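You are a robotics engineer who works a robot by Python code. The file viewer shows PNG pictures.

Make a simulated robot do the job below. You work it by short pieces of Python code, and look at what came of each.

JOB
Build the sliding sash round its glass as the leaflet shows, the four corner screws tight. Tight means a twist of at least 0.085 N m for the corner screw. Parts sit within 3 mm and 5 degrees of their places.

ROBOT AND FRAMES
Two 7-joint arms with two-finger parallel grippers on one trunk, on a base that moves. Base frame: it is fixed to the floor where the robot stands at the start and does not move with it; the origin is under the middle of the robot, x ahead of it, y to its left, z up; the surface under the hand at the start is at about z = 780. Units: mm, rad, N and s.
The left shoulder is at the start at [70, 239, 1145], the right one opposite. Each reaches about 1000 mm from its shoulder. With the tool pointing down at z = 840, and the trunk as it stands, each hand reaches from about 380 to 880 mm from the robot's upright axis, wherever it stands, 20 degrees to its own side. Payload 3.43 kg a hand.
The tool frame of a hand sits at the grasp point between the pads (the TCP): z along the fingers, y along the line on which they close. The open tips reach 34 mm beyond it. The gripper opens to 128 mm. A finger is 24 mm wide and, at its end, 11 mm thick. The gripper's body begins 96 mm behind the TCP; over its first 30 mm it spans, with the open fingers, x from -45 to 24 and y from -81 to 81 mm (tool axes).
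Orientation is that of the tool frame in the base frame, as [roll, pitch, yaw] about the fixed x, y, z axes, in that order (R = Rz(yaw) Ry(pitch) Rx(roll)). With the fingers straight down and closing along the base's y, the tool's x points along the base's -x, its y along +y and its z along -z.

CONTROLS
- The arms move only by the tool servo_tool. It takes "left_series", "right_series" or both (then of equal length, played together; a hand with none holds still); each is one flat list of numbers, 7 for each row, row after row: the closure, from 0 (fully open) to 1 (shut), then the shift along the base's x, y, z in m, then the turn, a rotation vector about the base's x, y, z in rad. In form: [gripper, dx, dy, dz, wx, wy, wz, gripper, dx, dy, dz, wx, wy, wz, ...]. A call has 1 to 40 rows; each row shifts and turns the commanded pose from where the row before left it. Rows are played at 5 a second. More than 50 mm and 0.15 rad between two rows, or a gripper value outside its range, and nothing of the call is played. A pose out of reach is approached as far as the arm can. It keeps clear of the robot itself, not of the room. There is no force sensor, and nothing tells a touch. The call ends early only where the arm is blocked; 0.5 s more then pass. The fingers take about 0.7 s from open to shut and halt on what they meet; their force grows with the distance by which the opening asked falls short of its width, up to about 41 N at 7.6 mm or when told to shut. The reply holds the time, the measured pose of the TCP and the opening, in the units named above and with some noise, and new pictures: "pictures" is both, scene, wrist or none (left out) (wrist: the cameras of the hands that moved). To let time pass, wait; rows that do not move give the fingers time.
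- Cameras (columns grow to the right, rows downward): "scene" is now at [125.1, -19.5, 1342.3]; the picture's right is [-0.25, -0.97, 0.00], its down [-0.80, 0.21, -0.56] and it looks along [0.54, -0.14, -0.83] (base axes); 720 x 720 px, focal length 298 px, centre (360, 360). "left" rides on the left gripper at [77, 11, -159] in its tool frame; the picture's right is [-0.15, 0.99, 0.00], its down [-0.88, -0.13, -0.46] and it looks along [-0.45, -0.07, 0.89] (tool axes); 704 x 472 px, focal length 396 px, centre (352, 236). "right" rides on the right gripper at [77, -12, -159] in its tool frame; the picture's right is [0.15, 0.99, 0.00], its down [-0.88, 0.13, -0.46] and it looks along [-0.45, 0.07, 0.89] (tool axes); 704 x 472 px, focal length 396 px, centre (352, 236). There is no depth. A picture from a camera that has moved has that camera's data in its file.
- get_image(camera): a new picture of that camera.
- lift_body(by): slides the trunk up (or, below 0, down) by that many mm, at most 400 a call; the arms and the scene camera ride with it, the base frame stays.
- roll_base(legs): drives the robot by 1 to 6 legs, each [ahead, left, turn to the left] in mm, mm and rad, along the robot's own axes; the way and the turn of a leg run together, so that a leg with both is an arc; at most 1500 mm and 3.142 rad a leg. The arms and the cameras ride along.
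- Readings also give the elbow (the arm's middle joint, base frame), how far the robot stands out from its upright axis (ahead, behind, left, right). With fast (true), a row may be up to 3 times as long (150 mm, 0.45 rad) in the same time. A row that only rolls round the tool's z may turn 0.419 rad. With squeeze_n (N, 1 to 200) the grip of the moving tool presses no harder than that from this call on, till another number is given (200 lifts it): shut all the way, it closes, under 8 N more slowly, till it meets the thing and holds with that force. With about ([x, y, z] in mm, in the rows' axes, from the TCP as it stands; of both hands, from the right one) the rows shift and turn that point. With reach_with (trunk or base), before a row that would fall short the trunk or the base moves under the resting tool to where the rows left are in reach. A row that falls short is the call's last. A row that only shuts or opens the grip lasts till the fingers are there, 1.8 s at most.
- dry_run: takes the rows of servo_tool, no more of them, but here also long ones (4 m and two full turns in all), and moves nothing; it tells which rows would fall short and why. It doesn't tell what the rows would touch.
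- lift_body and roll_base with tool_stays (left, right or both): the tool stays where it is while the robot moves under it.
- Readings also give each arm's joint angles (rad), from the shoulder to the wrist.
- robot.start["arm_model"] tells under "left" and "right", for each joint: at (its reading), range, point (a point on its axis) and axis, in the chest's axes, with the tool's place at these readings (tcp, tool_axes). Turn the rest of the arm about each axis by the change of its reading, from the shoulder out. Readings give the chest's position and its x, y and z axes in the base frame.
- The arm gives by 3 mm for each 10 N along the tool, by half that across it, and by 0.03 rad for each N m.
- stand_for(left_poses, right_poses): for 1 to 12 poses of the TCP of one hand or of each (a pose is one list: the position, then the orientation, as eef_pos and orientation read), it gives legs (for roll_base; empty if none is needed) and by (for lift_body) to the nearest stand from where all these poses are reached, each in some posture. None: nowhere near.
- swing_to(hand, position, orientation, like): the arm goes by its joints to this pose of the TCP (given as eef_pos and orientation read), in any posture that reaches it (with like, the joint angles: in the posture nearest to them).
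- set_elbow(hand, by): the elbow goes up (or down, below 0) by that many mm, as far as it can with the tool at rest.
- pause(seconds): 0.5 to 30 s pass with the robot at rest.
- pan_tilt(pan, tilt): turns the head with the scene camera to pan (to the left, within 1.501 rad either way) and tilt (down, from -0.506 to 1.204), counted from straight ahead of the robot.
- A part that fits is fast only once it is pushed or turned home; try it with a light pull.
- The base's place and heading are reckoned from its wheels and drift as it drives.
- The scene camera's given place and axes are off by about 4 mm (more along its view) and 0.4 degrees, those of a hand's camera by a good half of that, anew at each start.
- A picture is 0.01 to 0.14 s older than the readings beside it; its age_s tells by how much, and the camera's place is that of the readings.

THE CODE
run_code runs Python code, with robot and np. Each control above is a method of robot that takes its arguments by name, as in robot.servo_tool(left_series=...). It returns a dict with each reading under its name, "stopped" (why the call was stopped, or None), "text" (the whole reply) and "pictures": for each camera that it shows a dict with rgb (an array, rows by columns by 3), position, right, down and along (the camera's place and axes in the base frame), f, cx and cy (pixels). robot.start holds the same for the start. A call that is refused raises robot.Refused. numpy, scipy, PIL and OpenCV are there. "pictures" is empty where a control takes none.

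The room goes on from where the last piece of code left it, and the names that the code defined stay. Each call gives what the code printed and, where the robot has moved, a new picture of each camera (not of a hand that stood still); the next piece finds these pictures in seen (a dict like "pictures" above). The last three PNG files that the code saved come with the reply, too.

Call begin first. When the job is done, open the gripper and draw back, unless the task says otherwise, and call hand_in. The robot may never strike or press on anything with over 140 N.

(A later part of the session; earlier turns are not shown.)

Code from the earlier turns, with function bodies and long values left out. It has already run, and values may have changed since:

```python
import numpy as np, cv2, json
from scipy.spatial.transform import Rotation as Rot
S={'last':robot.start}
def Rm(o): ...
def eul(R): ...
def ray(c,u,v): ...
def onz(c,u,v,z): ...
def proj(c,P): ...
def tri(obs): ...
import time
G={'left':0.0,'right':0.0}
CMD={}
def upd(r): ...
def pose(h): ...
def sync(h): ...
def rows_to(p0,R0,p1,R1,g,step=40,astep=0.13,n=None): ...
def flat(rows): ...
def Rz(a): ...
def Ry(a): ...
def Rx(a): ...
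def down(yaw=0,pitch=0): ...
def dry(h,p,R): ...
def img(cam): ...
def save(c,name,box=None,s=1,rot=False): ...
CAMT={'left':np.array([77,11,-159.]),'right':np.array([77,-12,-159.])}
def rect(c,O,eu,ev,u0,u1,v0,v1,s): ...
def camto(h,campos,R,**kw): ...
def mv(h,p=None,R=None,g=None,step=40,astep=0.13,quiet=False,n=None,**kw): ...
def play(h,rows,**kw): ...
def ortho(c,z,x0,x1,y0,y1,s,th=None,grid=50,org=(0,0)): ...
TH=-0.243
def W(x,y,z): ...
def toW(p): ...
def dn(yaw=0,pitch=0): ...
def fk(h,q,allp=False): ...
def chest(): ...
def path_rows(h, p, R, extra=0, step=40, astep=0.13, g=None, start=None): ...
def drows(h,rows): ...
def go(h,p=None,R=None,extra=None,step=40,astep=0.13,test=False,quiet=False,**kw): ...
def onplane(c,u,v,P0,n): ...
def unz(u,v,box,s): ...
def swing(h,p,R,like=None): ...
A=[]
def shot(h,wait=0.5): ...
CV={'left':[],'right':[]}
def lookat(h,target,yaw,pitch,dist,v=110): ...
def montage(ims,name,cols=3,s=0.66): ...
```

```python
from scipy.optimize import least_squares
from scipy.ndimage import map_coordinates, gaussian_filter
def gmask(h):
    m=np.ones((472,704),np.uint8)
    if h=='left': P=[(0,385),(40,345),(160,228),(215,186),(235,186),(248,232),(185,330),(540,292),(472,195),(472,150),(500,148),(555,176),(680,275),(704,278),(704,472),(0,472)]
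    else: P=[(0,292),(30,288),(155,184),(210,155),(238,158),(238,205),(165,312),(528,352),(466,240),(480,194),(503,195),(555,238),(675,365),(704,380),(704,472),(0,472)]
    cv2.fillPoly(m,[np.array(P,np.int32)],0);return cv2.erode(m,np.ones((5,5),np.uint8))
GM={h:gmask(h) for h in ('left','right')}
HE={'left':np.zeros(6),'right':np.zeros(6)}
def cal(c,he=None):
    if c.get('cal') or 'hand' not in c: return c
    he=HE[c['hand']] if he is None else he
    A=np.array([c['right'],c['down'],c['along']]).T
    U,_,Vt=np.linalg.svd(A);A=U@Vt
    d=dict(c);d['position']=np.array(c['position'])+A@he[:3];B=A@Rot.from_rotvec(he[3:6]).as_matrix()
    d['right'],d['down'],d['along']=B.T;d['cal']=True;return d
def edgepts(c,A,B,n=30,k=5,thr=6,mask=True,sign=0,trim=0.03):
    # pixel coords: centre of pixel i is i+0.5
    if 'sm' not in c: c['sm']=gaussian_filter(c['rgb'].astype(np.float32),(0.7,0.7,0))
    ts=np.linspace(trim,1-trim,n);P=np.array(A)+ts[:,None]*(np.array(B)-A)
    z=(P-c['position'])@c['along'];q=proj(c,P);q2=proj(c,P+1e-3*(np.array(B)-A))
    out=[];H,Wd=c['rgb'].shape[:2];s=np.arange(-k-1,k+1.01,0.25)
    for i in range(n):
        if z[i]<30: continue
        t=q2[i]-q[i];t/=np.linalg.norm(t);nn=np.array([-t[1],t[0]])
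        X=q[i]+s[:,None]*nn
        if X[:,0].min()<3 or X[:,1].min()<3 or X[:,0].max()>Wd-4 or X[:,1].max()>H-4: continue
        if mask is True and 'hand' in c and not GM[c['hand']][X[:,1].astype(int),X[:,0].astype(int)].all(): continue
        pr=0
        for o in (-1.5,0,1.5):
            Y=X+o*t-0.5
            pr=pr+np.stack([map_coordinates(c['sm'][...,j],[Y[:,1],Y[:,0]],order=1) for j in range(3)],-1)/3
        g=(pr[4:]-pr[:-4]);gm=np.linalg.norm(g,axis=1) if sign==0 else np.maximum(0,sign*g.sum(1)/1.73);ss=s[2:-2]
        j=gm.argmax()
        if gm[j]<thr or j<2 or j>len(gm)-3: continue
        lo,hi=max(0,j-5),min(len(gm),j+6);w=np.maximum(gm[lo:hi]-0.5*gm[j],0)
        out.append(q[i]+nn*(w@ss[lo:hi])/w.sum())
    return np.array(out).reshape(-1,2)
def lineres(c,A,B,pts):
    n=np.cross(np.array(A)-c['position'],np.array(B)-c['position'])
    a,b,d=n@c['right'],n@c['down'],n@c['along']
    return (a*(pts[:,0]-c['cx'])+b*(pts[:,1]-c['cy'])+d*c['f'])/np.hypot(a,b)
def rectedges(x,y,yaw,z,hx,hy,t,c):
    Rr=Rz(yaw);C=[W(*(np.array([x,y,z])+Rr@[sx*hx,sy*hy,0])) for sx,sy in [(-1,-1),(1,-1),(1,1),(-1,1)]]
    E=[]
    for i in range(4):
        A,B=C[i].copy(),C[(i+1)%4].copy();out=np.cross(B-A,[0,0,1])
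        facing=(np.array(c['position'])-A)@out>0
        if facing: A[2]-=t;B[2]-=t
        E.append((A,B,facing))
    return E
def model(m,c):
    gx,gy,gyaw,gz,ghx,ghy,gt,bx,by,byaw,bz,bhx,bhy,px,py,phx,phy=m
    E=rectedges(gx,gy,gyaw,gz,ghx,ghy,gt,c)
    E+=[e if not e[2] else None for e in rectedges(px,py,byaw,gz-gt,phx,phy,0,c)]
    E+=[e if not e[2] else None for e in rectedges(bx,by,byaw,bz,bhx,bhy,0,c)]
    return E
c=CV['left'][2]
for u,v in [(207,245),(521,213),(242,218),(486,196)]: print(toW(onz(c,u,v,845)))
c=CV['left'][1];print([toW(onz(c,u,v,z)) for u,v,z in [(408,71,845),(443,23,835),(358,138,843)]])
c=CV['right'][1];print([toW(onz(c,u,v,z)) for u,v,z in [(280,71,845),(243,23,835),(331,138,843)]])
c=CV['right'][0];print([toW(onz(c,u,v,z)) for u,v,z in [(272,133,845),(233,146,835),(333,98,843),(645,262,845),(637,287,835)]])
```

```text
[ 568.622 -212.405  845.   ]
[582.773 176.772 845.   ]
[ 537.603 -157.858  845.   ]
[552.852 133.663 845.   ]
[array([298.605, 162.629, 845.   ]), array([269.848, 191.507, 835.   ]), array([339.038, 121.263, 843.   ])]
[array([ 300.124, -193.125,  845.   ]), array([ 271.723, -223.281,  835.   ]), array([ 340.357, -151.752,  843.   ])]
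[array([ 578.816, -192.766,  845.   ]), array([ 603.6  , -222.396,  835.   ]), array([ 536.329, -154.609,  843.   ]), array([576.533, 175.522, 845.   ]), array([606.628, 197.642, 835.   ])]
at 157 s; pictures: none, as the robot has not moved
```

```python
m=np.array([438.5,-13,0,846,139,179,4,438.5,-13,0,836,167,208,438.5,-13,99,139.])
views=CV['left']+CV['right']
def collect(m,k):
    O=[]
    for vi,c in enumerate(views):
        cc=cal(c)
        for ei,e in enumerate(model(m,cc)):
            if e is None: continue
            pts=edgepts(cc,e[0],e[1],n=24,k=k,thr=4)
            if len(pts)>2: O.append((vi,ei,pts))
    return O
def resid(x,O,sep=False):
    m=x[:17];he={'left':x[17:23],'right':x[23:29]};out=[];cache={}
    for vi,ei,pts in O:
        if vi not in cache:
            cc=cal(views[vi],he[views[vi]['hand']]);cache[vi]=(cc,model(m,cc))
        cc,E=cache[vi];e=E[ei]
        out.append(lineres(cc,e[0],e[1],pts) if e is not None else np.zeros(len(pts)))
    if sep: return out
    return np.concatenate(out+[x[17:20]/3,x[20:23]/0.005,x[23:26]/3,x[26:29]/0.005,[(x[6]-4)/0.3]])
x=np.r_[m,np.zeros(12)]
for k in (9,5,3):
    O=collect(x[:17],k)
    sol=least_squares(resid,x,args=(O,),loss='soft_l1',f_scale=0.5,x_scale='jac',max_nfev=25);x=sol.x
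    HE['left']=x[17:23].copy();HE['right']=x[23:29].copy()
    print(k,x[:17].round(3),x[17:23].round(4),x[23:].round(4),np.median(abs(sol.fun)))
rs=resid(x,O,True)
for vi in range(len(views)): print(vi,[(ei,round(float(np.median(r)),1)) for (v,ei,p),r in zip(O,rs) if v==vi])
```

```text
9 [437.527 -17.174  -0.006 852.802 138.014 177.907   3.677 437.541 -17.361  -0.006 842.103 167.191 207.099 437.554 -17.123  98.672 138.666] [ 0.844  1.831 -1.034 -0.001 -0.009  0.005] [-0.127 -2.985 -2.549 -0.005 -0.007  0.004] 0.44447947531007126
5 [437.483 -17.336  -0.006 853.391 137.986 178.06    3.348 437.52  -17.326  -0.006 842.633 167.16  207.049 437.412 -17.319  98.68  138.68 ] [ 1.114  1.873 -1.694 -0.001 -0.01   0.005] [-0.13  -2.75  -3.404 -0.005 -0.007  0.003] 0.43065186082265433
3 [437.496 -17.336  -0.005 853.391 137.993 178.059   3.424 437.534 -17.3    -0.006 842.625 167.173 207.034 437.352 -17.324  98.772 138.71 ] [ 1.034  1.773 -1.744 -0.002 -0.01   0.005] [-0.177 -2.716 -3.433 -0.005 -0.007  0.003] 0.4193702323739368
0 [(1, 0.1), (2, 1.7), (4, -2.3), (5, 0.2), (9, 0.0), (10, 1.6)]
1 [(0, 0.9), (2, -0.9), (3, -0.0), (4, 0.3), (10, -0.9), (11, 0.1)]
2 [(0, -1.1), (1, 0.7), (2, -0.1), (4, -1.0), (5, 0.8), (6, -0.0), (8, -0.8), (9, 0.3), (10, -0.2)]
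3 [(1, 2.4), (2, 0.1), (6, 0.8), (9, 1.0), (10, 0.1)]
4 [(1, -0.3), (2, 0.4), (3, 0.1), (5, -0.5), (10, 0.4), (11, -0.2)]
5 [(1, 2.1), (2, -0.4), (3, -2.4), (5, 1.9), (6, -0.4), (7, 0.1), (9, 1.9), (10, -0.2), (11, -2.4)]
6 [(2, -0.2), (3, 0.1), (6, -0.5), (7, -0.6), (10, -0.1), (11, -0.0)]
7 [(1, -0.1), (2, 0.1), (5, 0.3), (6, -0.2), (9, -0.2), (10, 0.0)]
8 [(1, 0.6), (2, 0.9), (3, -2.6), (5, 1.3), (7, -2.8), (9, -0.1), (10, 1.0), (11, -2.7)]
9 [(0, -0.7), (1, -0.6), (2, 0.0), (5, -0.6), (6, -0.2), (8, -0.4), (9, -0.5), (10, -0.3)]
10 [(0, 0.4), (2, -0.1), (3, 0.1), (4, -0.0), (6, -0.5), (8, 0.7), (11, -0.0)]
11 [(0, 0.1), (1, 0.1), (2, 0.1), (4, -0.0), (5, -0.1), (6, 0.2), (8, 0.3), (9, 0.1), (10, 0.2)]
12 [(0, -0.0), (1, 0.0), (3, 0.1), (5, -0.2), (7, -0.2), (9, -0.2), (11, -0.3)]
13 [(1, -2.1), (2, -0.3), (3, 1.9), (5, -2.1), (6, -0.4), (7, 1.7), (9, -1.9), (10, -0.0), (11, 1.9)]
14 [(0, 1.0), (3, -0.7), (4, 0.8), (7, -1.3), (8, 1.1), (11, -0.3)]
15 [(0, -0.5), (1, -0.6), (4, -0.4), (5, -0.4), (6, 1.5), (8, -0.8)]
16 [(0, 0.6), (1, -0.8), (3, 0.6), (4, 0.5), (5, -0.6), (7, 0.2), (8, 1.0), (9, -1.1), (11, 0.8)]
17 [(0, -0.3), (1, 0.3), (3, 1.6), (5, 0.3), (7, 0.7), (8, -0.9), (9, 0.3), (11, 1.9)]
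at 157 s; pictures: none, as the robot has not moved
```

```python
DI={'left':np.zeros(5),'right':np.zeros(5),'scene':np.zeros(5)}  # k1,k2,df,dcx,dcy : ideal = raw*(1+k1 r2+k2 r4)
def undist(c,pts,di):
    x=(pts-[c['cx']+di[3],c['cy']+di[4]])/c['f'];r2=(x**2).sum(-1,keepdims=True)
    return x*(1+di[2]+di[0]*r2+di[1]*r2**2)*c['f']+[c['cx'],c['cy']]
def redist(c,pts,di):
    y=(pts-[c['cx'],c['cy']])/c['f'];x=y.copy()
    for i in range(12):
        r2=np.minimum((x**2).sum(-1,keepdims=True),3);x=y/(1+di[2]+di[0]*r2+di[1]*r2**2)
    return x*c['f']+[c['cx']+di[3],c['cy']+di[4]]
def resid2(x,O,sep=False,pr=(0.1,0.02,0.003,1,1)):
    m=x[:17];he={'left':x[17:23],'right':x[23:29]};di={'left':x[29:34],'right':x[34:39]};out=[];cache={}
    for vi,ei,pts in O:
        h=views[vi]['hand']
        if vi not in cache:
            cc=cal(views[vi],he[h]);cache[vi]=(cc,model(m,cc))
        cc,E=cache[vi];e=E[ei]
        out.append(lineres(cc,e[0],e[1],undist(cc,pts,di[h])) if e is not None else np.zeros(len(pts)))
    if sep: return out
    return np.concatenate(out+[x[17:20]/3,x[20:23]/0.005,x[23:26]/3,x[26:29]/0.005,[(x[6]-4)/0.3],x[29:34]/pr,x[34:39]/pr])
O=collect(x[:17],6)
x2=np.r_[x,np.zeros(10)]
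sol=least_squares(resid2,x2,args=(O,),loss='soft_l1',f_scale=0.3,x_scale='jac',max_nfev=30);x2=sol.x
np.set_printoptions(precision=4)
print(x2[:17],x2[17:23],x2[23:29],x2[29:34],x2[34:],np.median(abs(sol.fun)),sep='\n')
rs=resid2(x2,O,True)
for vi in range(len(views)): print(vi,[(ei,round(float(np.median(r)),1)) for (v,ei,p),r in zip(O,rs) if v==vi])
```

```text
[437.3819 -17.3783  -0.0056 853.463  137.9538 177.8806   3.3283 437.4539 -17.3873  -0.0062 842.4183 167.1865 206.9736 437.3996 -17.4933  98.66   138.5196]
[ 1.7921  1.7695  0.704  -0.0008 -0.0116  0.0044]
[ 1.739  -2.9168 -4.9676 -0.0005 -0.0016  0.0036]
[-0.0154  0.016   0.0098  0.0687 -0.0605]
[ 0.0158 -0.0142 -0.0113  4.8247 -1.6875]
0.3690788839968622
0 [(1, 0.0), (2, 2.1), (4, -2.2), (5, 0.1), (9, -0.1), (10, 2.0)]
1 [(0, 1.4), (2, -0.3), (3, -0.1), (4, 0.2), (10, -0.6), (11, -0.1)]
2 [(0, -0.8), (1, 0.6), (2, -0.1), (4, -0.8), (5, 0.4), (6, 0.2), (8, -0.4), (9, 0.3), (10, -0.2)]
3 [(1, 2.3), (2, 0.2), (6, 1.3), (9, 0.8), (10, 0.2)]
4 [(1, -0.2), (2, 0.6), (3, 0.3), (5, -0.7), (10, 0.4), (11, -0.1)]
5 [(1, 2.4), (2, -0.4), (3, -2.6), (5, 2.2), (6, -0.4), (7, 0.2), (9, 2.3), (10, -0.1), (11, -2.5)]
6 [(2, -0.2), (3, -0.1), (6, -0.3), (7, -0.4), (10, -0.2), (11, -0.2)]
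7 [(1, -0.1), (2, 0.2), (5, 0.2), (6, -0.0), (9, -0.2), (10, 0.2)]
8 [(1, 0.3), (2, 1.1), (3, -2.8), (5, 1.1), (7, -2.9), (9, -0.3), (10, 1.2), (11, -2.6)]
9 [(0, -0.7), (1, -0.2), (2, 0.1), (5, -0.4), (6, 0.2), (8, -0.5), (9, -0.0), (10, -0.2)]
10 [(0, 0.2), (2, -0.1), (3, 0.2), (4, 0.1), (6, -0.1), (8, 0.3), (11, 0.2)]
11 [(0, 0.1), (1, 0.2), (2, -0.5), (4, 0.0), (5, 0.1), (6, -0.6), (8, 0.2), (9, 0.2), (10, -0.3)]
12 [(1, -0.1), (3, 0.4), (5, 0.0), (7, -0.0), (9, -0.3), (11, 0.0)]
13 [(1, -1.9), (2, -0.3), (3, 0.7), (5, -1.9), (6, -0.1), (7, 0.8), (9, -1.9), (10, -0.1), (11, 0.9)]
14 [(0, 1.2), (3, -0.8), (4, 1.0), (7, 0.1), (8, 0.9), (11, -0.4)]
15 [(0, -0.5), (1, -0.3), (4, -0.8), (5, -0.5), (6, 0.1), (8, -0.7)]
16 [(0, 0.5), (1, -0.5), (3, 0.1), (4, 0.4), (5, -0.6), (7, 0.1), (8, 0.8), (9, -0.6), (11, 0.4)]
17 [(0, -0.2), (1, 0.3), (3, 0.9), (5, 0.1), (7, 0.5), (8, -1.1), (9, 0.3), (11, 1.2)]
at 157 s; pictures: none, as the robot has not moved
```

```python
from scipy.sparse import lil_matrix
def shiftcam(c,d):
    e=dict(c);Rr=Rot.from_rotvec(Rz(TH)@d[3:6]).as_matrix();p=c['tcp'][0] if 'tcp' in c else c['position']
    e['position']=p+Rr@(c['position']-p)+Rz(TH)@d[:3]
    for k in ('right','down','along'): e[k]=Rr@c[k]
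    return e
def resid3(x,O,sep=False,pr=(0.1,0.02,0.0003,.1,.1)):
    m=x[:17];he={'left':x[17:23],'right':x[23:29]};di={'left':x[29:34],'right':x[34:39]};out=[];cache={};D=x[39:].reshape(-1,6)
    for vi,ei,pts in O:
        h=views[vi]['hand']
        if vi not in cache:
            cc=shiftcam(cal(views[vi],he[h]),D[vi]);cache[vi]=(cc,model(m,cc))
        cc,E=cache[vi];e=E[ei]
        out.append(lineres(cc,e[0],e[1],undist(cc,pts,di[h])) if e is not None else np.zeros(len(pts)))
    if sep: return out
    return np.concatenate(out+[x[17:20]/2,x[20:23]/0.004,x[23:26]/2,x[26:29]/0.004,[(x[6]-4)/0.3],x[29:34]/pr,x[34:39]/pr,(D/[1.5,1.5,1.5,.003,.003,.003]).ravel()])
O2=[(a,b,p[::2]) for a,b,p in O]
x3=np.r_[x,np.zeros(10),np.zeros(6*len(views))]
t0=time.time()
sol=least_squares(resid3,x3,args=(O2,),loss='soft_l1',f_scale=0.7,x_scale='jac',max_nfev=8);x3=sol.x
print(time.time()-t0,x3[:17],x3[17:23],x3[23:29],x3[29:34],x3[34:39],np.median(abs(sol.fun)),sep='\n')
print(x3[39:].reshape(-1,6)*[1,1,1,1e3,1e3,1e3])
rs=resid3(x3,O2,True)
for vi in range(len(views)): print(vi,[(ei,round(float(np.median(r)),1)) for (v,ei,p),r in zip(O2,rs) if v==vi])
```

```text
51.195159673690796
[437.5114 -17.3555  -0.0057 853.3603 138.0006 178.0539   3.5242 437.4941 -17.3179  -0.0058 842.6014 167.1416 207.0441 437.4369 -17.2857  98.7534 138.6826]
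[ 1.022   1.7982 -1.8346 -0.0015 -0.0097  0.0048]
[-0.1865 -2.7228 -3.3548 -0.0046 -0.007   0.0032]
[ 0.0004  0.0005  0.0001  0.0069 -0.0144]
[-0.      0.     -0.0001  0.0122  0.0036]
0.1783753106180077
[[-0.0679 -0.8767 -0.0273 -1.8794  0.3897 -0.0839]
 [-0.0099  0.471   0.0354  0.8802  0.087   0.1406]
 [-0.5759 -0.1721  0.365  -0.5019  1.3116  0.2096]
 [-1.1786 -0.1213 -0.1735 -0.5484  1.033   0.4483]
 [ 0.0251 -0.106   0.0924 -0.5929 -0.0863 -1.0249]
 [-0.949   0.1832 -0.2133  0.5706  3.1166  0.59  ]
 [-0.066   0.1053 -0.1026  0.4948  0.2854 -0.2505]
 [-0.0131 -0.0064 -0.0167 -0.0013  0.0186 -0.7789]
 [-0.5842 -0.3868  1.2226 -1.713   2.0146  0.2222]
 [ 0.2499 -0.2192  0.3122 -0.1382 -0.9535  0.2165]
 [ 0.0093  0.1066  0.017   0.4811  0.0751  0.5143]
 [ 0.029  -0.0238 -0.1738 -0.0096  0.0952 -0.9244]
 [ 0.0295 -0.0127  0.1218 -0.3547  0.0534 -0.024 ]
 [ 1.351   0.1385  0.0864  0.3017 -2.2762 -0.5971]
 [-0.1712  0.422   0.0456  1.3506  0.786  -0.5243]
 [ 0.2103 -0.2093 -0.1385 -1.7402 -1.1781 -0.1479]
 [ 0.2334  0.3019 -0.0576  1.3367 -1.2259 -0.3058]
 [ 0.1589 -0.1684 -0.9764 -1.708  -0.8033 -0.6744]]
0 [(1, -0.0), (2, 0.1), (4, -0.1), (5, 0.0), (9, 0.1), (10, 0.1)]
1 [(0, 0.4), (2, -0.1), (3, 0.1), (4, -0.0), (10, -0.2), (11, 0.1)]
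2 [(0, -0.5), (1, 0.2), (2, -0.2), (4, -0.4), (5, 0.3), (6, -0.2), (8, -0.2), (9, -0.1), (10, -0.2)]
3 [(1, 0.5), (2, -0.2), (6, 0.4), (9, -0.7), (10, -0.1)]
4 [(1, 0.1), (2, 0.1), (3, 0.2), (5, -0.0), (10, 0.3), (11, -0.2)]
5 [(1, 0.2), (2, -0.1), (3, -0.5), (5, 0.2), (6, -0.1), (7, 1.9), (9, 0.1), (10, 0.0), (11, -0.4)]
6 [(2, 0.0), (3, 0.3), (6, -0.3), (7, -0.4), (10, 0.2), (11, 0.1)]
7 [(1, -0.2), (2, 0.2), (5, 0.1), (6, -0.2), (9, -0.1), (10, 0.2)]
8 [(1, 0.0), (2, 0.1), (3, -0.9), (5, 0.3), (7, -1.1), (9, -0.3), (10, 0.4), (11, -1.1)]
9 [(0, -0.4), (1, -0.1), (2, -0.0), (5, -0.2), (6, -0.2), (8, -0.8), (9, 0.2), (10, -0.2)]
10 [(0, 0.1), (2, 0.3), (3, 0.2), (4, -0.1), (6, -0.2), (8, 0.4), (11, 0.0)]
11 [(0, 0.0), (1, 0.0), (2, -0.0), (4, 0.0), (5, -0.2), (6, 0.1), (8, 0.3), (9, 0.1), (10, 0.1)]
12 [(1, 0.1), (3, 0.1), (5, -0.2), (7, 0.0), (9, 0.0), (11, -0.3)]
13 [(1, 0.0), (2, -0.1), (3, 0.1), (5, -0.1), (6, -0.2), (7, -0.0), (9, 0.1), (10, 0.1), (11, 0.1)]
14 [(0, 0.2), (3, -0.3), (4, 0.0), (7, 1.3), (8, 0.2), (11, 0.0)]
15 [(0, 0.0), (1, -0.2), (4, 0.2), (5, -0.1), (6, 0.4), (8, -0.3)]
16 [(0, 0.0), (1, -0.2), (3, -0.1), (4, 0.0), (5, -0.1), (7, -0.2), (8, 0.4), (9, -0.4), (11, 0.1)]
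17 [(0, 0.2), (1, 0.1), (3, 0.4), (5, 0.3), (7, -0.2), (8, -0.3), (9, 0.2), (11, 0.5)]
at 157 s; pictures: none, as the robot has not moved
```

```python
HE['left']=x3[17:23].copy();HE['right']=x3[23:29].copy();M0=x3[:17].copy()
def pshift(c,m=None,k=5,which=range(12)):
    # true camera = reading + d (translation only, W axes)
    m=M0 if m is None else m
    cc=cal(c);d=np.zeros(3)
    for kk in (k+2,3):
        c2=shiftcam(cc,np.r_[d,0,0,0]);ob=[]
        for ei,e in enumerate(model(m,c2)):
            if e is None or ei not in which: continue
            pts=edgepts(c2,e[0],e[1],n=24,k=kk,thr=4)
            if len(pts)>2: ob.append((e,pts))
        f=lambda d:np.concatenate([lineres(shiftcam(cc,np.r_[d,0,0,0]),e[0],e[1],p) for e,p in ob]+[d/3])
        s=least_squares(f,d,loss='soft_l1',f_scale=0.4);d=s.x
    return d,np.median(abs(s.fun))
go('right',W(450,-400,1000),dn(-1.5,0))
P0=W(430,60,1000);R0=dn(0.8,0)
for i,dv in enumerate([(0,0,0),(10,0,0),(0,0,0),(0,10,0),(0,0,0),(0,0,-10),(0,0,0),(100,150,50),(0,0,0),(-60,-60,50),(0,0,0),(0,0,-50),(0,0,-100)]):
    go('left',P0+W(*dv),R0,quiet=True);c=shot('left');d,e=pshift(c)
    print(dv,toW(c['tcp'][0]-P0-W(*dv)).round(1),'vis',d.round(2),round(e,2),S['last']['left_joint angles'],S['last']['chest position'])
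```

```text
right W [ 449.2 -398.6  996.7] err [-0.8  1.4 -3.3] [ 0.002 -0.001  0.002] q [ 1.96  1.13 -2.13  2.   -1.5   1.32 -0.82] t 158.3
(0, 0, 0) [-0.1  0.7 -0.8] vis [-0.57  0.25  1.44] 0.07 [1.761, 0.424, -1.85, 2.035, -1.503, 1.321, -0.77] [-66.1, 15.0, 1252.1]
(10, 0, 0) [-0.1 -0.9 -1.4] vis [0.82 0.67 1.42] 0.22 [1.756, 0.422, -1.848, 2.007, -1.501, 1.323, -0.796] [-66.1, 15.0, 1252.1]
(0, 0, 0) [ 0.7  0.2 -2.1] vis [ 0.04 -0.14  1.25] 0.09 [1.758, 0.426, -1.847, 2.035, -1.506, 1.323, -0.77] [-66.1, 15.0, 1252.1]
(0, 10, 0) [ 0.6  0.3 -0.7] vis [-0.82  0.49  0.85] 0.13 [1.759, 0.45, -1.85, 2.049, -1.508, 1.325, -0.78] [-66.1, 15.1, 1252.1]
(0, 0, 0) [-0.1 -1.4  0.2] vis [-1.76  1.35  1.24] 0.07 [1.756, 0.424, -1.843, 2.035, -1.506, 1.326, -0.768] [-66.1, 14.9, 1252.1]
(0, 0, -10) [-0.2 -0.1 -1.1] vis [-0.53 -0.1   1.15] 0.08 [1.738, 0.421, -1.852, 2.032, -1.527, 1.318, -0.764] [-66.1, 15.0, 1252.1]
(0, 0, 0) [ 1.2 -0.5 -1.4] vis [-0.3  -0.03  0.66] 0.14 [1.752, 0.424, -1.84, 2.033, -1.506, 1.33, -0.768] [-66.1, 15.0, 1252.1]
(100, 150, 50) [ 0.6  0.9 -1.3] vis [-1.37 -0.49 -0.06] 0.22 [1.824, 0.691, -1.84, 1.805, -1.408, 1.429, -1.272] [-64.9, 14.3, 1252.4]
(0, 0, 0) [ 1.   0.1 -0.7] vis [-0.91 -0.62  0.82] 0.09 [1.759, 0.426, -1.848, 2.033, -1.506, 1.318, -0.77] [-64.3, 14.0, 1252.8]
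(-60, -60, 50) [ 0.5 -0.1 -0.1] vis [-0.34  1.73  0.49] 0.17 [1.843, 0.286, -1.765, 2.117, -1.407, 1.34, -0.56] [-65.8, 13.7, 1251.4]
(0, 0, 0) [ 0.4  0.4 -2.3] vis [-0.39  0.4   0.86] 0.08 [1.752, 0.428, -1.841, 2.039, -1.511, 1.325, -0.766] [-65.2, 14.9, 1252.7]
(0, 0, -50) [ 0.6 -1.7 -1.6] vis [-0.57 -0.65  1.1 ] 0.08 [1.682, 0.412, -1.899, 2.021, -1.604, 1.272, -0.749] [-65.1, 14.6, 1250.5]
(0, 0, -100) [ 0.8  0.  -1. ] vis [0.42 1.93 1.24] 0.21 [1.604, 0.396, -1.953, 1.99, -1.702, 1.223, -0.738] [-65.0, 13.5, 1254.0]
at 179 s; pictures: scene, right, left
```

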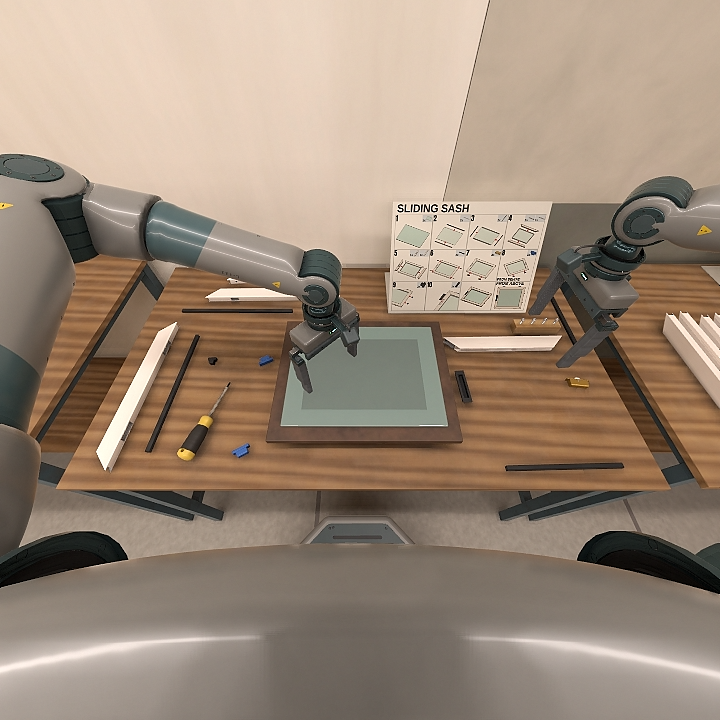

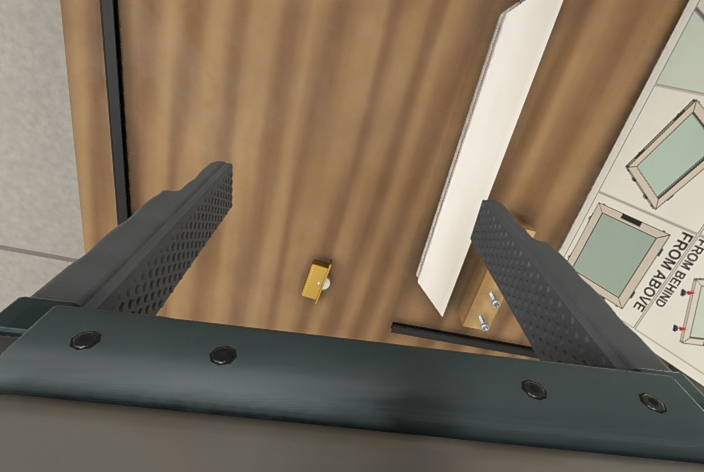

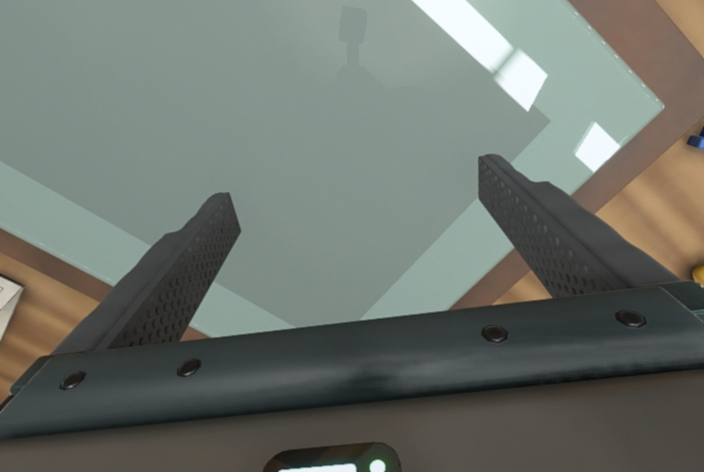

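```python
CT={}
for h in ('left','right'):
    ts=[];Rs=[]
    for c in CV[h]:
        p,R=c['tcp'];cc=cal(c);ts.append(R.T@(cc['position']-p));Rs.append(R.T@np.array([cc['right'],cc['down'],cc['along']]).T)
    CT[h]=(np.mean(ts,0),Rot.from_matrix(Rs).mean().as_matrix());print(h,CT[h][0],np.std(ts,0),CT[h][1].T)
def camat(c,p,R):
    h=c['hand'];d=dict(c);d['position']=p+R@CT[h][0];d['right'],d['down'],d['along']=(R@CT[h][1]).T;d['cal']=True;d['tcp']=(p,R);return d
P0=W(440,60,1020);R0=dn(0.8,0);T=[]
for i,dv in enumerate([(0,0,0),(10,0,0),(0,0,0),(0,10,0),(0,0,0),(0,0,-10),(0,0,0),(0,0,1),(0,0,2),(0,0,1),(0,0,0),(1,0,0),(2,0,0),(100,100,50),(0,0,0),(0,0,-50),(0,0,0)]):
    go('left',P0+W(*dv),R0,quiet=True);c=shot('left');c2=camat(c,*CMD['left']);T.append(c2);d,e=pshift(c2)
    print(dv,toW(c['tcp'][0]-P0-W(*dv)).round(1),(1000*Rot.from_matrix(c['tcp'][1]@R0.T).as_rotvec()).round(1),'vis',d.round(2),round(e,2))
```

```text
left [  75.7396   12.1877 -162.5206] [1.0122 0.7875 0.7027] [[-0.1552  0.9879  0.0069]
 [-0.8791 -0.135  -0.4571]
 [-0.4506 -0.0771  0.8894]]
right [  80.077   -11.8574 -161.5149] [1.4327 1.3852 0.6611] [[ 0.1406  0.9901  0.0051]
 [-0.8793  0.1272 -0.4589]
 [-0.455   0.06    0.8885]]
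(0, 0, 0) [-0.7 -0.5 -0.9] [ 1.4  0.8 -4.4] vis [-1.49 -0.41 -0.  ] 0.42
(10, 0, 0) [-1.8 -1.2 -0.6] [ 0.3  2.5 -5.4] vis [-1.16 -0.33  0.01] 0.42
(0, 0, 0) [ 0.9 -0.7  0.1] [ 1.4  0.8 -4.4] vis [-0.55 -0.24  0.22] 0.39
(0, 10, 0) [ 0.5 -0.9 -0.2] [ 1.9 -0.  -5.4] vis [-0.36 -0.27  0.3 ] 0.42
(0, 0, 0) [ 1.3 -0.4 -0.5] [ 3.8 -1.2 -5.4] vis [-0.3  -0.23 -0.16] 0.4
(0, 0, -10) [1.3 0.1 0.2] [ 3.8 -1.2 -4.4] vis [-0.17  0.42  0.2 ] 0.41
(0, 0, 0) [ 0.7 -1.  -0.6] [ 3.8 -1.2 -4.4] vis [-0.1   0.68 -0.23] 0.38
(0, 0, 1) [ 1.  -0.2  0.1] [ 3.8 -1.2 -4.4] vis [ 0.14  0.72 -0.08] 0.37
(0, 0, 2) [ 1.  -0.2 -1. ] [ 3.8 -1.2 -4.4] vis [ 0.09  0.71 -1.11] 0.37
(0, 0, 1) [ 1.  -0.2  0. ] [ 3.8 -1.2 -4.4] vis [ 0.08  0.72 -0.15] 0.38
(0, 0, 0) [ 1.1  0.2 -1.9] [ 3.8 -1.2 -5.4] vis [ 0.13  0.65 -0.91] 0.39
(1, 0, 0) [-0.1  2.3 -1.7] [ 3.8 -1.2 -4.4] vis [-0.5   1.69 -0.45] 0.38
(2, 0, 0) [ 0.1  0.8 -1.3] [ 3.8 -1.2 -5.4] vis [-0.76  1.56 -0.92] 0.43
(100, 100, 50) [-1.3  2.8  0. ] [ 3.8 -1.2 -4.4] vis [-0.29  1.36 -2.58] 0.23
(0, 0, 0) [ 0.3 -0.1 -2.8] [ 3.8 -1.2 -5.4] vis [ 0.47  0.71 -2.03] 0.39
(0, 0, -50) [-0.1 -0.2 -2.7] [ 3.3 -0.3 -4.4] vis [-0.58  0.32 -1.39] 0.48
(0, 0, 0) [ 1.   1.3 -1. ] [ 3.8 -1.2 -4.4] vis [-0.    1.79 -0.46] 0.39
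at 202 s; pictures: scene, left
```

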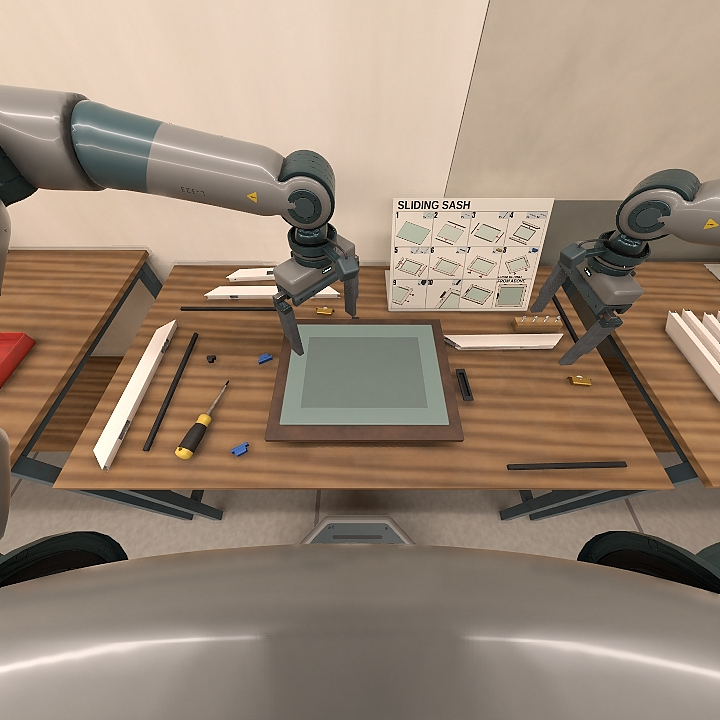

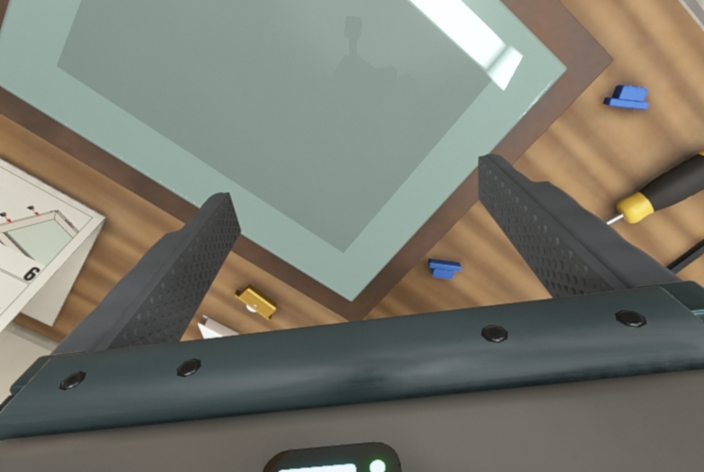

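```python
_c=W(M0[0],M0[1],0);TH=-0.2487;GX,GY,_=toW(_c);print(GX,GY)
ZB=842.5;ZG=853.4;HX,HY=138.0,178.0
GP=np.array([GX,GY,0.])   # glass pose x,y,yaw in W
def mvec(gp=None):
    gp=GP if gp is None else gp
    return np.array([gp[0],gp[1],gp[2],ZG,HX,HY,3.6,GX,GY,0,ZB,167.14,207.04,GX,GY,98.75,138.7])
def toolcam(h):
    t,R=CT[h];return dict(position=t,right=R[:,0],down=R[:,1],along=R[:,2],f=395.5,cx=352.,cy=236.)
def handmask(h,op,extra=()):
    m=np.ones((472,704),np.uint8);tc=toolcam(h)
    P=[(0,385),(40,345),(660,278),(704,275),(704,472),(0,472)] if h=='left' else [(0,292),(40,294),(680,364),(704,380),(704,472),(0,472)]
    cv2.fillPoly(m,[np.array(P,np.int32)],0)
    for s in (-1,1):
        pts=[[x,s*(op/2+y),z] for z,w,t in [(36,13,12),(0,14,17),(-90,17,22)] for x in (-w,w) for y in (-1,t)]
        cv2.fillConvexPoly(m,cv2.convexHull(proj(tc,np.array(pts)).astype(np.int32)),0)
    for pts in extra: cv2.fillConvexPoly(m,cv2.convexHull(proj(tc,np.array(pts)).astype(np.int32)),0)
    return cv2.erode(m,np.ones((5,5),np.uint8))
def edgepts(c,A,B,n=30,k=5,thr=6,mask=True,sign=0,trim=0.03):
    if 'sm' not in c: c['sm']=gaussian_filter(c['rgb'].astype(np.float32),(0.7,0.7,0))
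    A=np.array(A,float);B=np.array(B,float)
    ts=np.linspace(trim,1-trim,n);P=A+ts[:,None]*(B-A)
    P=P[(P-c['position'])@c['along']>30]
    if len(P)==0: return np.zeros((0,2))
    q=proj(c,P);t=proj(c,P+1e-3*(B-A))-q;t/=np.linalg.norm(t,axis=1)[:,None];nn=np.stack([-t[:,1],t[:,0]],1)
    H,Wd=c['rgb'].shape[:2];s=np.arange(-k-1,k+1.01,0.25);X=q[:,None]+s[None,:,None]*nn[:,None]
    ok=(X[...,0].min(1)>3)&(X[...,1].min(1)>3)&(X[...,0].max(1)<Wd-4)&(X[...,1].max(1)<H-4)
    q,t,nn,X=q[ok],t[ok],nn[ok],X[ok]
    if mask and 'mask' in c and len(q):
        ok=c['mask'][X[...,1].astype(int),X[...,0].astype(int)].all(1);q,t,nn,X=q[ok],t[ok],nn[ok],X[ok]
    if len(q)==0: return np.zeros((0,2))
    pr=0
    for o in (-1.5,0,1.5):
        Y=(X+o*t[:,None]-0.5)
        pr=pr+np.stack([map_coordinates(c['sm'][...,j],[Y[...,1],Y[...,0]],order=1) for j in range(3)],-1)/3
    g=pr[:,4:]-pr[:,:-4];GMm=np.linalg.norm(g,axis=2) if sign==0 else np.maximum(0,sign*g.sum(2)/1.73);ss=s[2:-2];out=[]
    for i,gm in enumerate(GMm):
        j=gm.argmax()
        if gm[j]<thr or j<2 or j>len(gm)-3: continue
        lo,hi=max(0,j-5),min(len(gm),j+6);w=np.maximum(gm[lo:hi]-0.5*gm[j],0)
        out.append(q[i]+nn[i]*(w@ss[lo:hi])/w.sum())
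    return np.array(out).reshape(-1,2)
HELD={'left':(),'right':()}
def shot(h,wait=0.5):
    if wait: upd(robot.pause(seconds=wait))
    c=dict(img(h));c['hand']=h;c['open']=S['last'][h+'_opening'];c['raw']=cal(c)
    c=camat(c,*pose(h));c['mask']=handmask(h,c['open'],HELD[h]);c['cmd']=CMD[h]
    c['sm']=gaussian_filter(c['rgb'].astype(np.float32),(0.7,0.7,0));return c
def vpose(c,edges=None,ks=(6,3),sr=0.0015,st=1.5,show=None,n=60,verbose=False):
    # edges: function(cam)->list of (A,B) or None
    ef=(lambda cc:model(mvec(),cc)) if edges is None else edges
    d=np.zeros(6)
    for k in ks:
        c2=shiftcam(c,d);ob=[]
        for ei,e in enumerate(ef(c2)):
            if e is None: continue
            pts=edgepts(c2,e[0],e[1],n=n,k=k,thr=4)
            if len(pts)>2: ob.append((e,pts,ei))
        def f(d):
            cc=shiftcam(c,d);return np.concatenate([lineres(cc,e[0],e[1],p) for e,p,_ in ob]+[d[:3]/st*0.7,d[3:]/sr*0.7])
        s=least_squares(f,d,loss='soft_l1',f_scale=0.7,x_scale=[1,1,1,.003,.003,.003]);d=s.x
    c2=shiftcam(c,d);p,R=c['tcp'];c2['tcp']=(p+W(*d[:3]),Rot.from_rotvec(W(*d[3:])).as_matrix()@R);c2['d']=d
    c2['res']=[(ei,len(p),round(float(np.median(lineres(c2,e[0],e[1],p))),2)) for e,p,ei in ob]
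    if verbose: print('vis tcp',toW(c2['tcp'][0]).round(2),'d',d[:3].round(2),(d[3:]*1e3).round(1),c2['res'])
    if show:
        im=cv2.resize(c['rgb'],None,fx=2,fy=2,interpolation=cv2.INTER_CUBIC)
        for e,p,_ in ob:
            for q in p: cv2.circle(im,(int(q[0]*2),int(q[1]*2)),1,(255,0,0),-1)
        save(im,show)
    return c2
def grip(h,op,**kw):
    G[h]=float(np.clip(1-op/128,0,1));r=play(h,[[G[h],0,0,0,0,0,0]],**kw);return r[h+'_opening']
print(grip('left',11))
go('left',W(GX+HX-25,GY+HY-25,ZG+34+20),dn(np.pi/2,0))
c=shot('left');c2=vpose(c,verbose=True,show='a.png');save(c['rgb']*(0.5+0.5*c['mask'][...,None]).astype(np.float32).__mul__(1).astype(np.float32).clip(0,255) .astype(np.uint8) if False else (c['rgb']*(0.5+0.5*c['mask'][...,None])).astype(np.uint8),'b.png')
```

```text
437.60323669835725 -14.861450057809497
10.8
left W [550.7 138.6 904.9] err [ 0.1  0.5 -2.5] [ 0.002  0.004 -0.003] q [ 1.6   0.49 -1.92  1.66 -1.57  1.24 -0.42] t 204.8
vis tcp [550.69 137.56 909.36] d [ 0.14 -0.91  4.36] [-11.3  -3.1   0.3] [(1, 16, 0.4), (2, 38, -0.06), (6, 54, -0.05), (9, 18, -0.81), (10, 31, 0.18)]
at 205 s; pictures: scene, left, a.png, b.png
```

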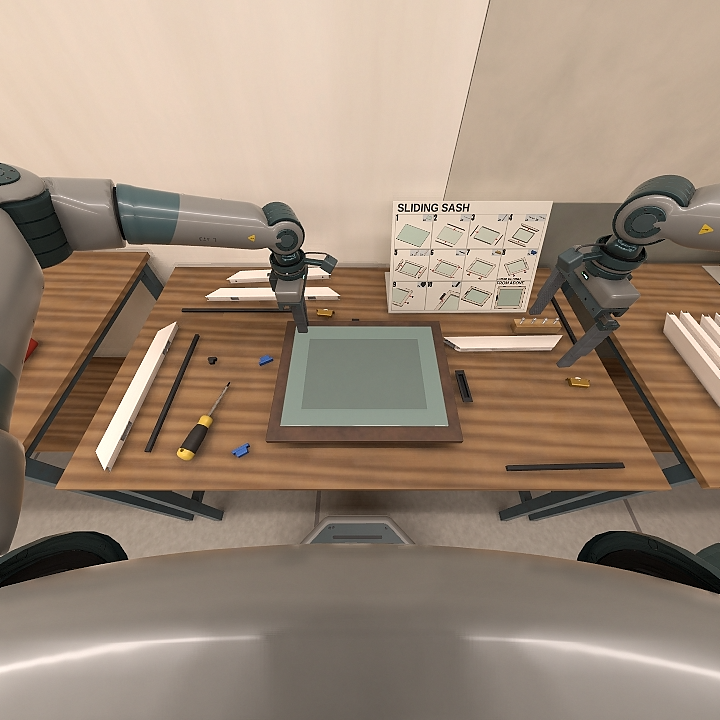

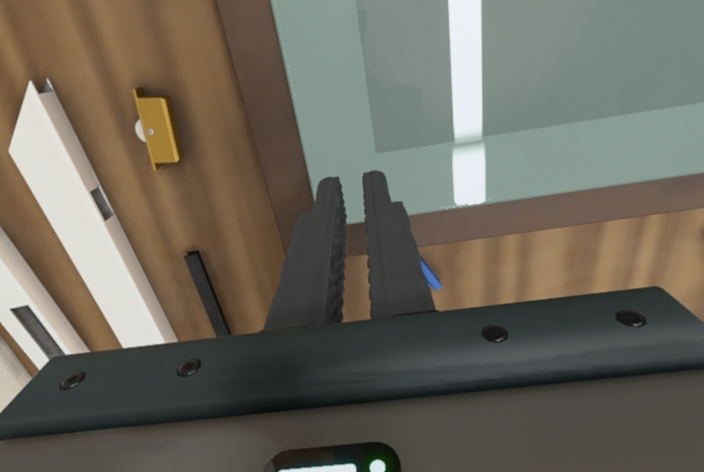

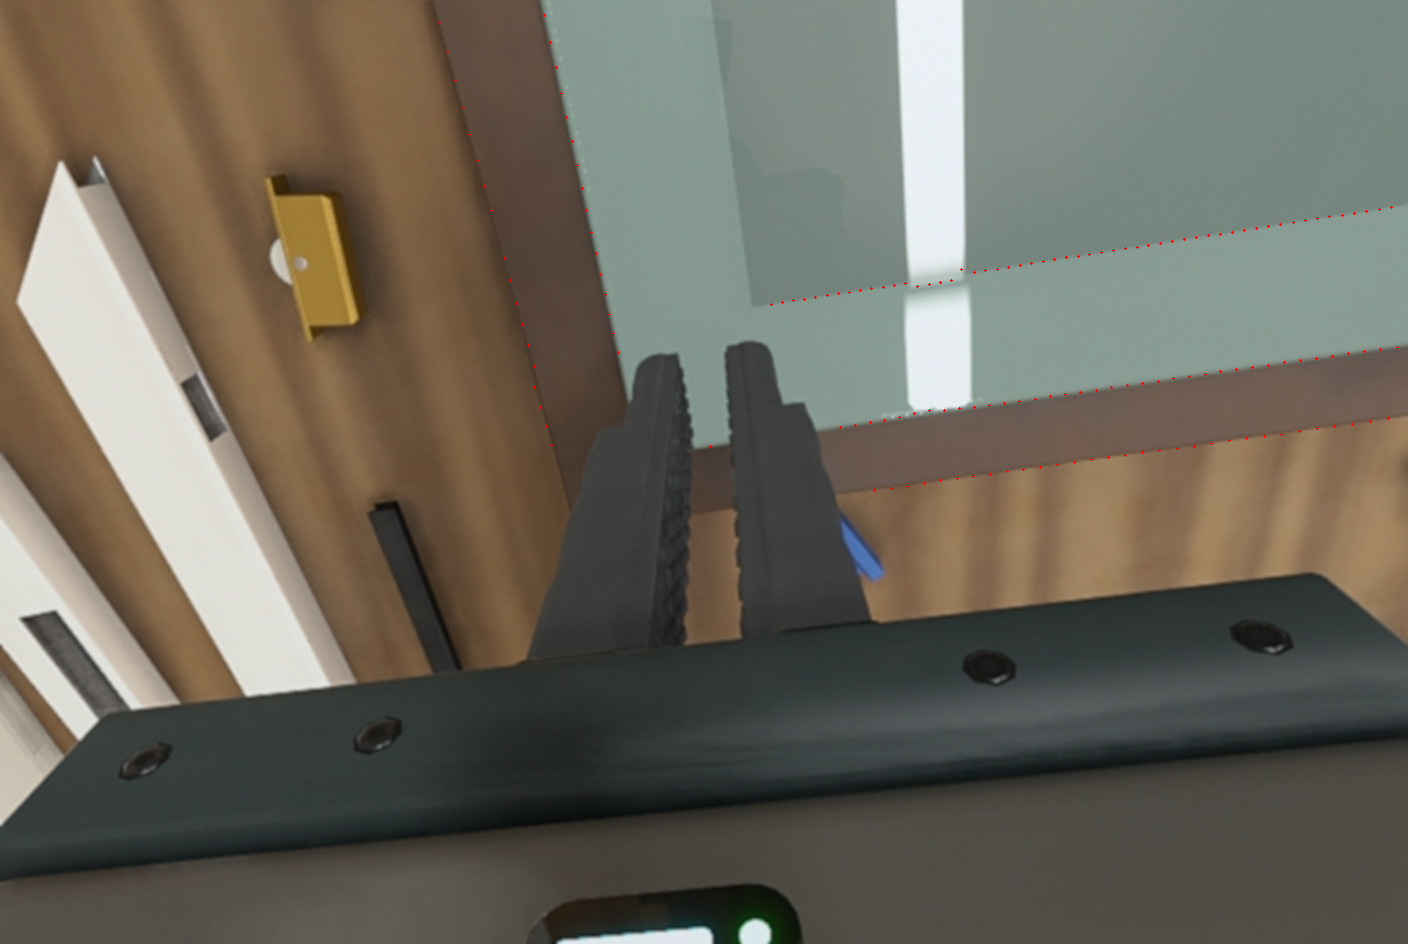

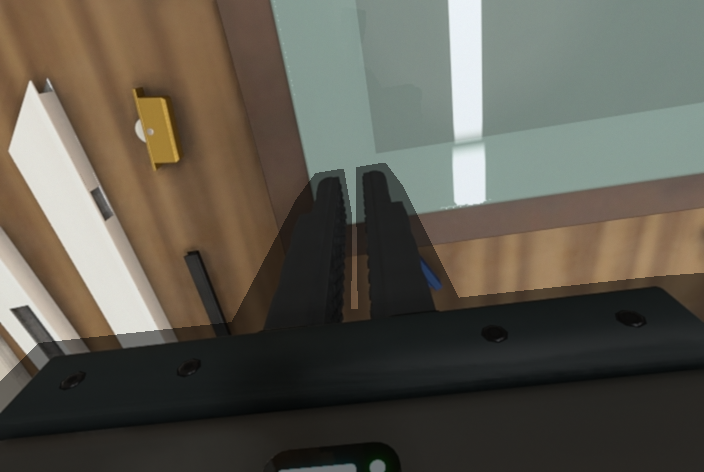

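```python
CV2=[c]
for (x,y,z,yaw,pit) in [(GX+HX+4,GY+HY+15,905,np.pi/2,0),(GX-HX-4,GY+HY+15,905,np.pi/2,0),(GX-HX+30,GY+HY-30,905,np.pi/2,0),(GX,GY+HY+15,930,np.pi/2,0),(GX+HX+15,GY+HY-4,905,0,0),(GX+HX+15,GY+HY-50,930,0,0.3),(GX-HX+60,GY+HY-30,910,0,0),(GX-HX,GY+HY-30,910,np.pi,0),(GX+HX-70,GY+HY-30,910,np.pi,0),(GX+30,GY+60,1000,0.8,0)]:
    go('left',W(x,y,z),dn(yaw,pit),quiet=True);CV2.append(shot('left'))
go('left',W(450,400,1000),dn(1.5,0))
grip('right',11)
for (x,y,z,yaw,pit) in [(GX+HX+4,GY-HY-15,905,-np.pi/2,0),(GX-HX-4,GY-HY-15,905,-np.pi/2,0),(GX-HX+30,GY-HY+30,905,-np.pi/2,0),(GX,GY-HY-15,930,-np.pi/2,0),(GX+HX+15,GY-HY+4,905,0,0),(GX+HX-15,GY-HY+50,930,0,0.3),(GX-HX+60,GY-HY+30,910,0,0),(GX-HX,GY-HY+30,910,-np.pi,0),(GX+HX-70,GY-HY+30,910,-np.pi,0),(GX+30,GY-60,1000,-0.8,0)]:
    go('right',W(x,y,z),dn(yaw,pit),quiet=True);CV2.append(shot('right'))
go('right',W(450,-400,1000),dn(-1.5,0))
montage(CV2,'a.png',cols=4,s=0.5)
```

```text
left W [450.  401.3 998.8] err [-0.   1.3 -1.2] [ 0.003  0.005 -0.007] q [ 1.55  1.17 -1.59  1.99 -1.6   1.54 -0.84] t 236.7
right W [ 450.2 -397.6  998.2] err [ 0.2  2.4 -1.8] [ 0.     0.001 -0.003] q [ 1.64  1.18 -1.7   2.   -1.58  1.5  -0.81] t 268.5
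at 269 s; pictures: scene, right, left, a.png
```

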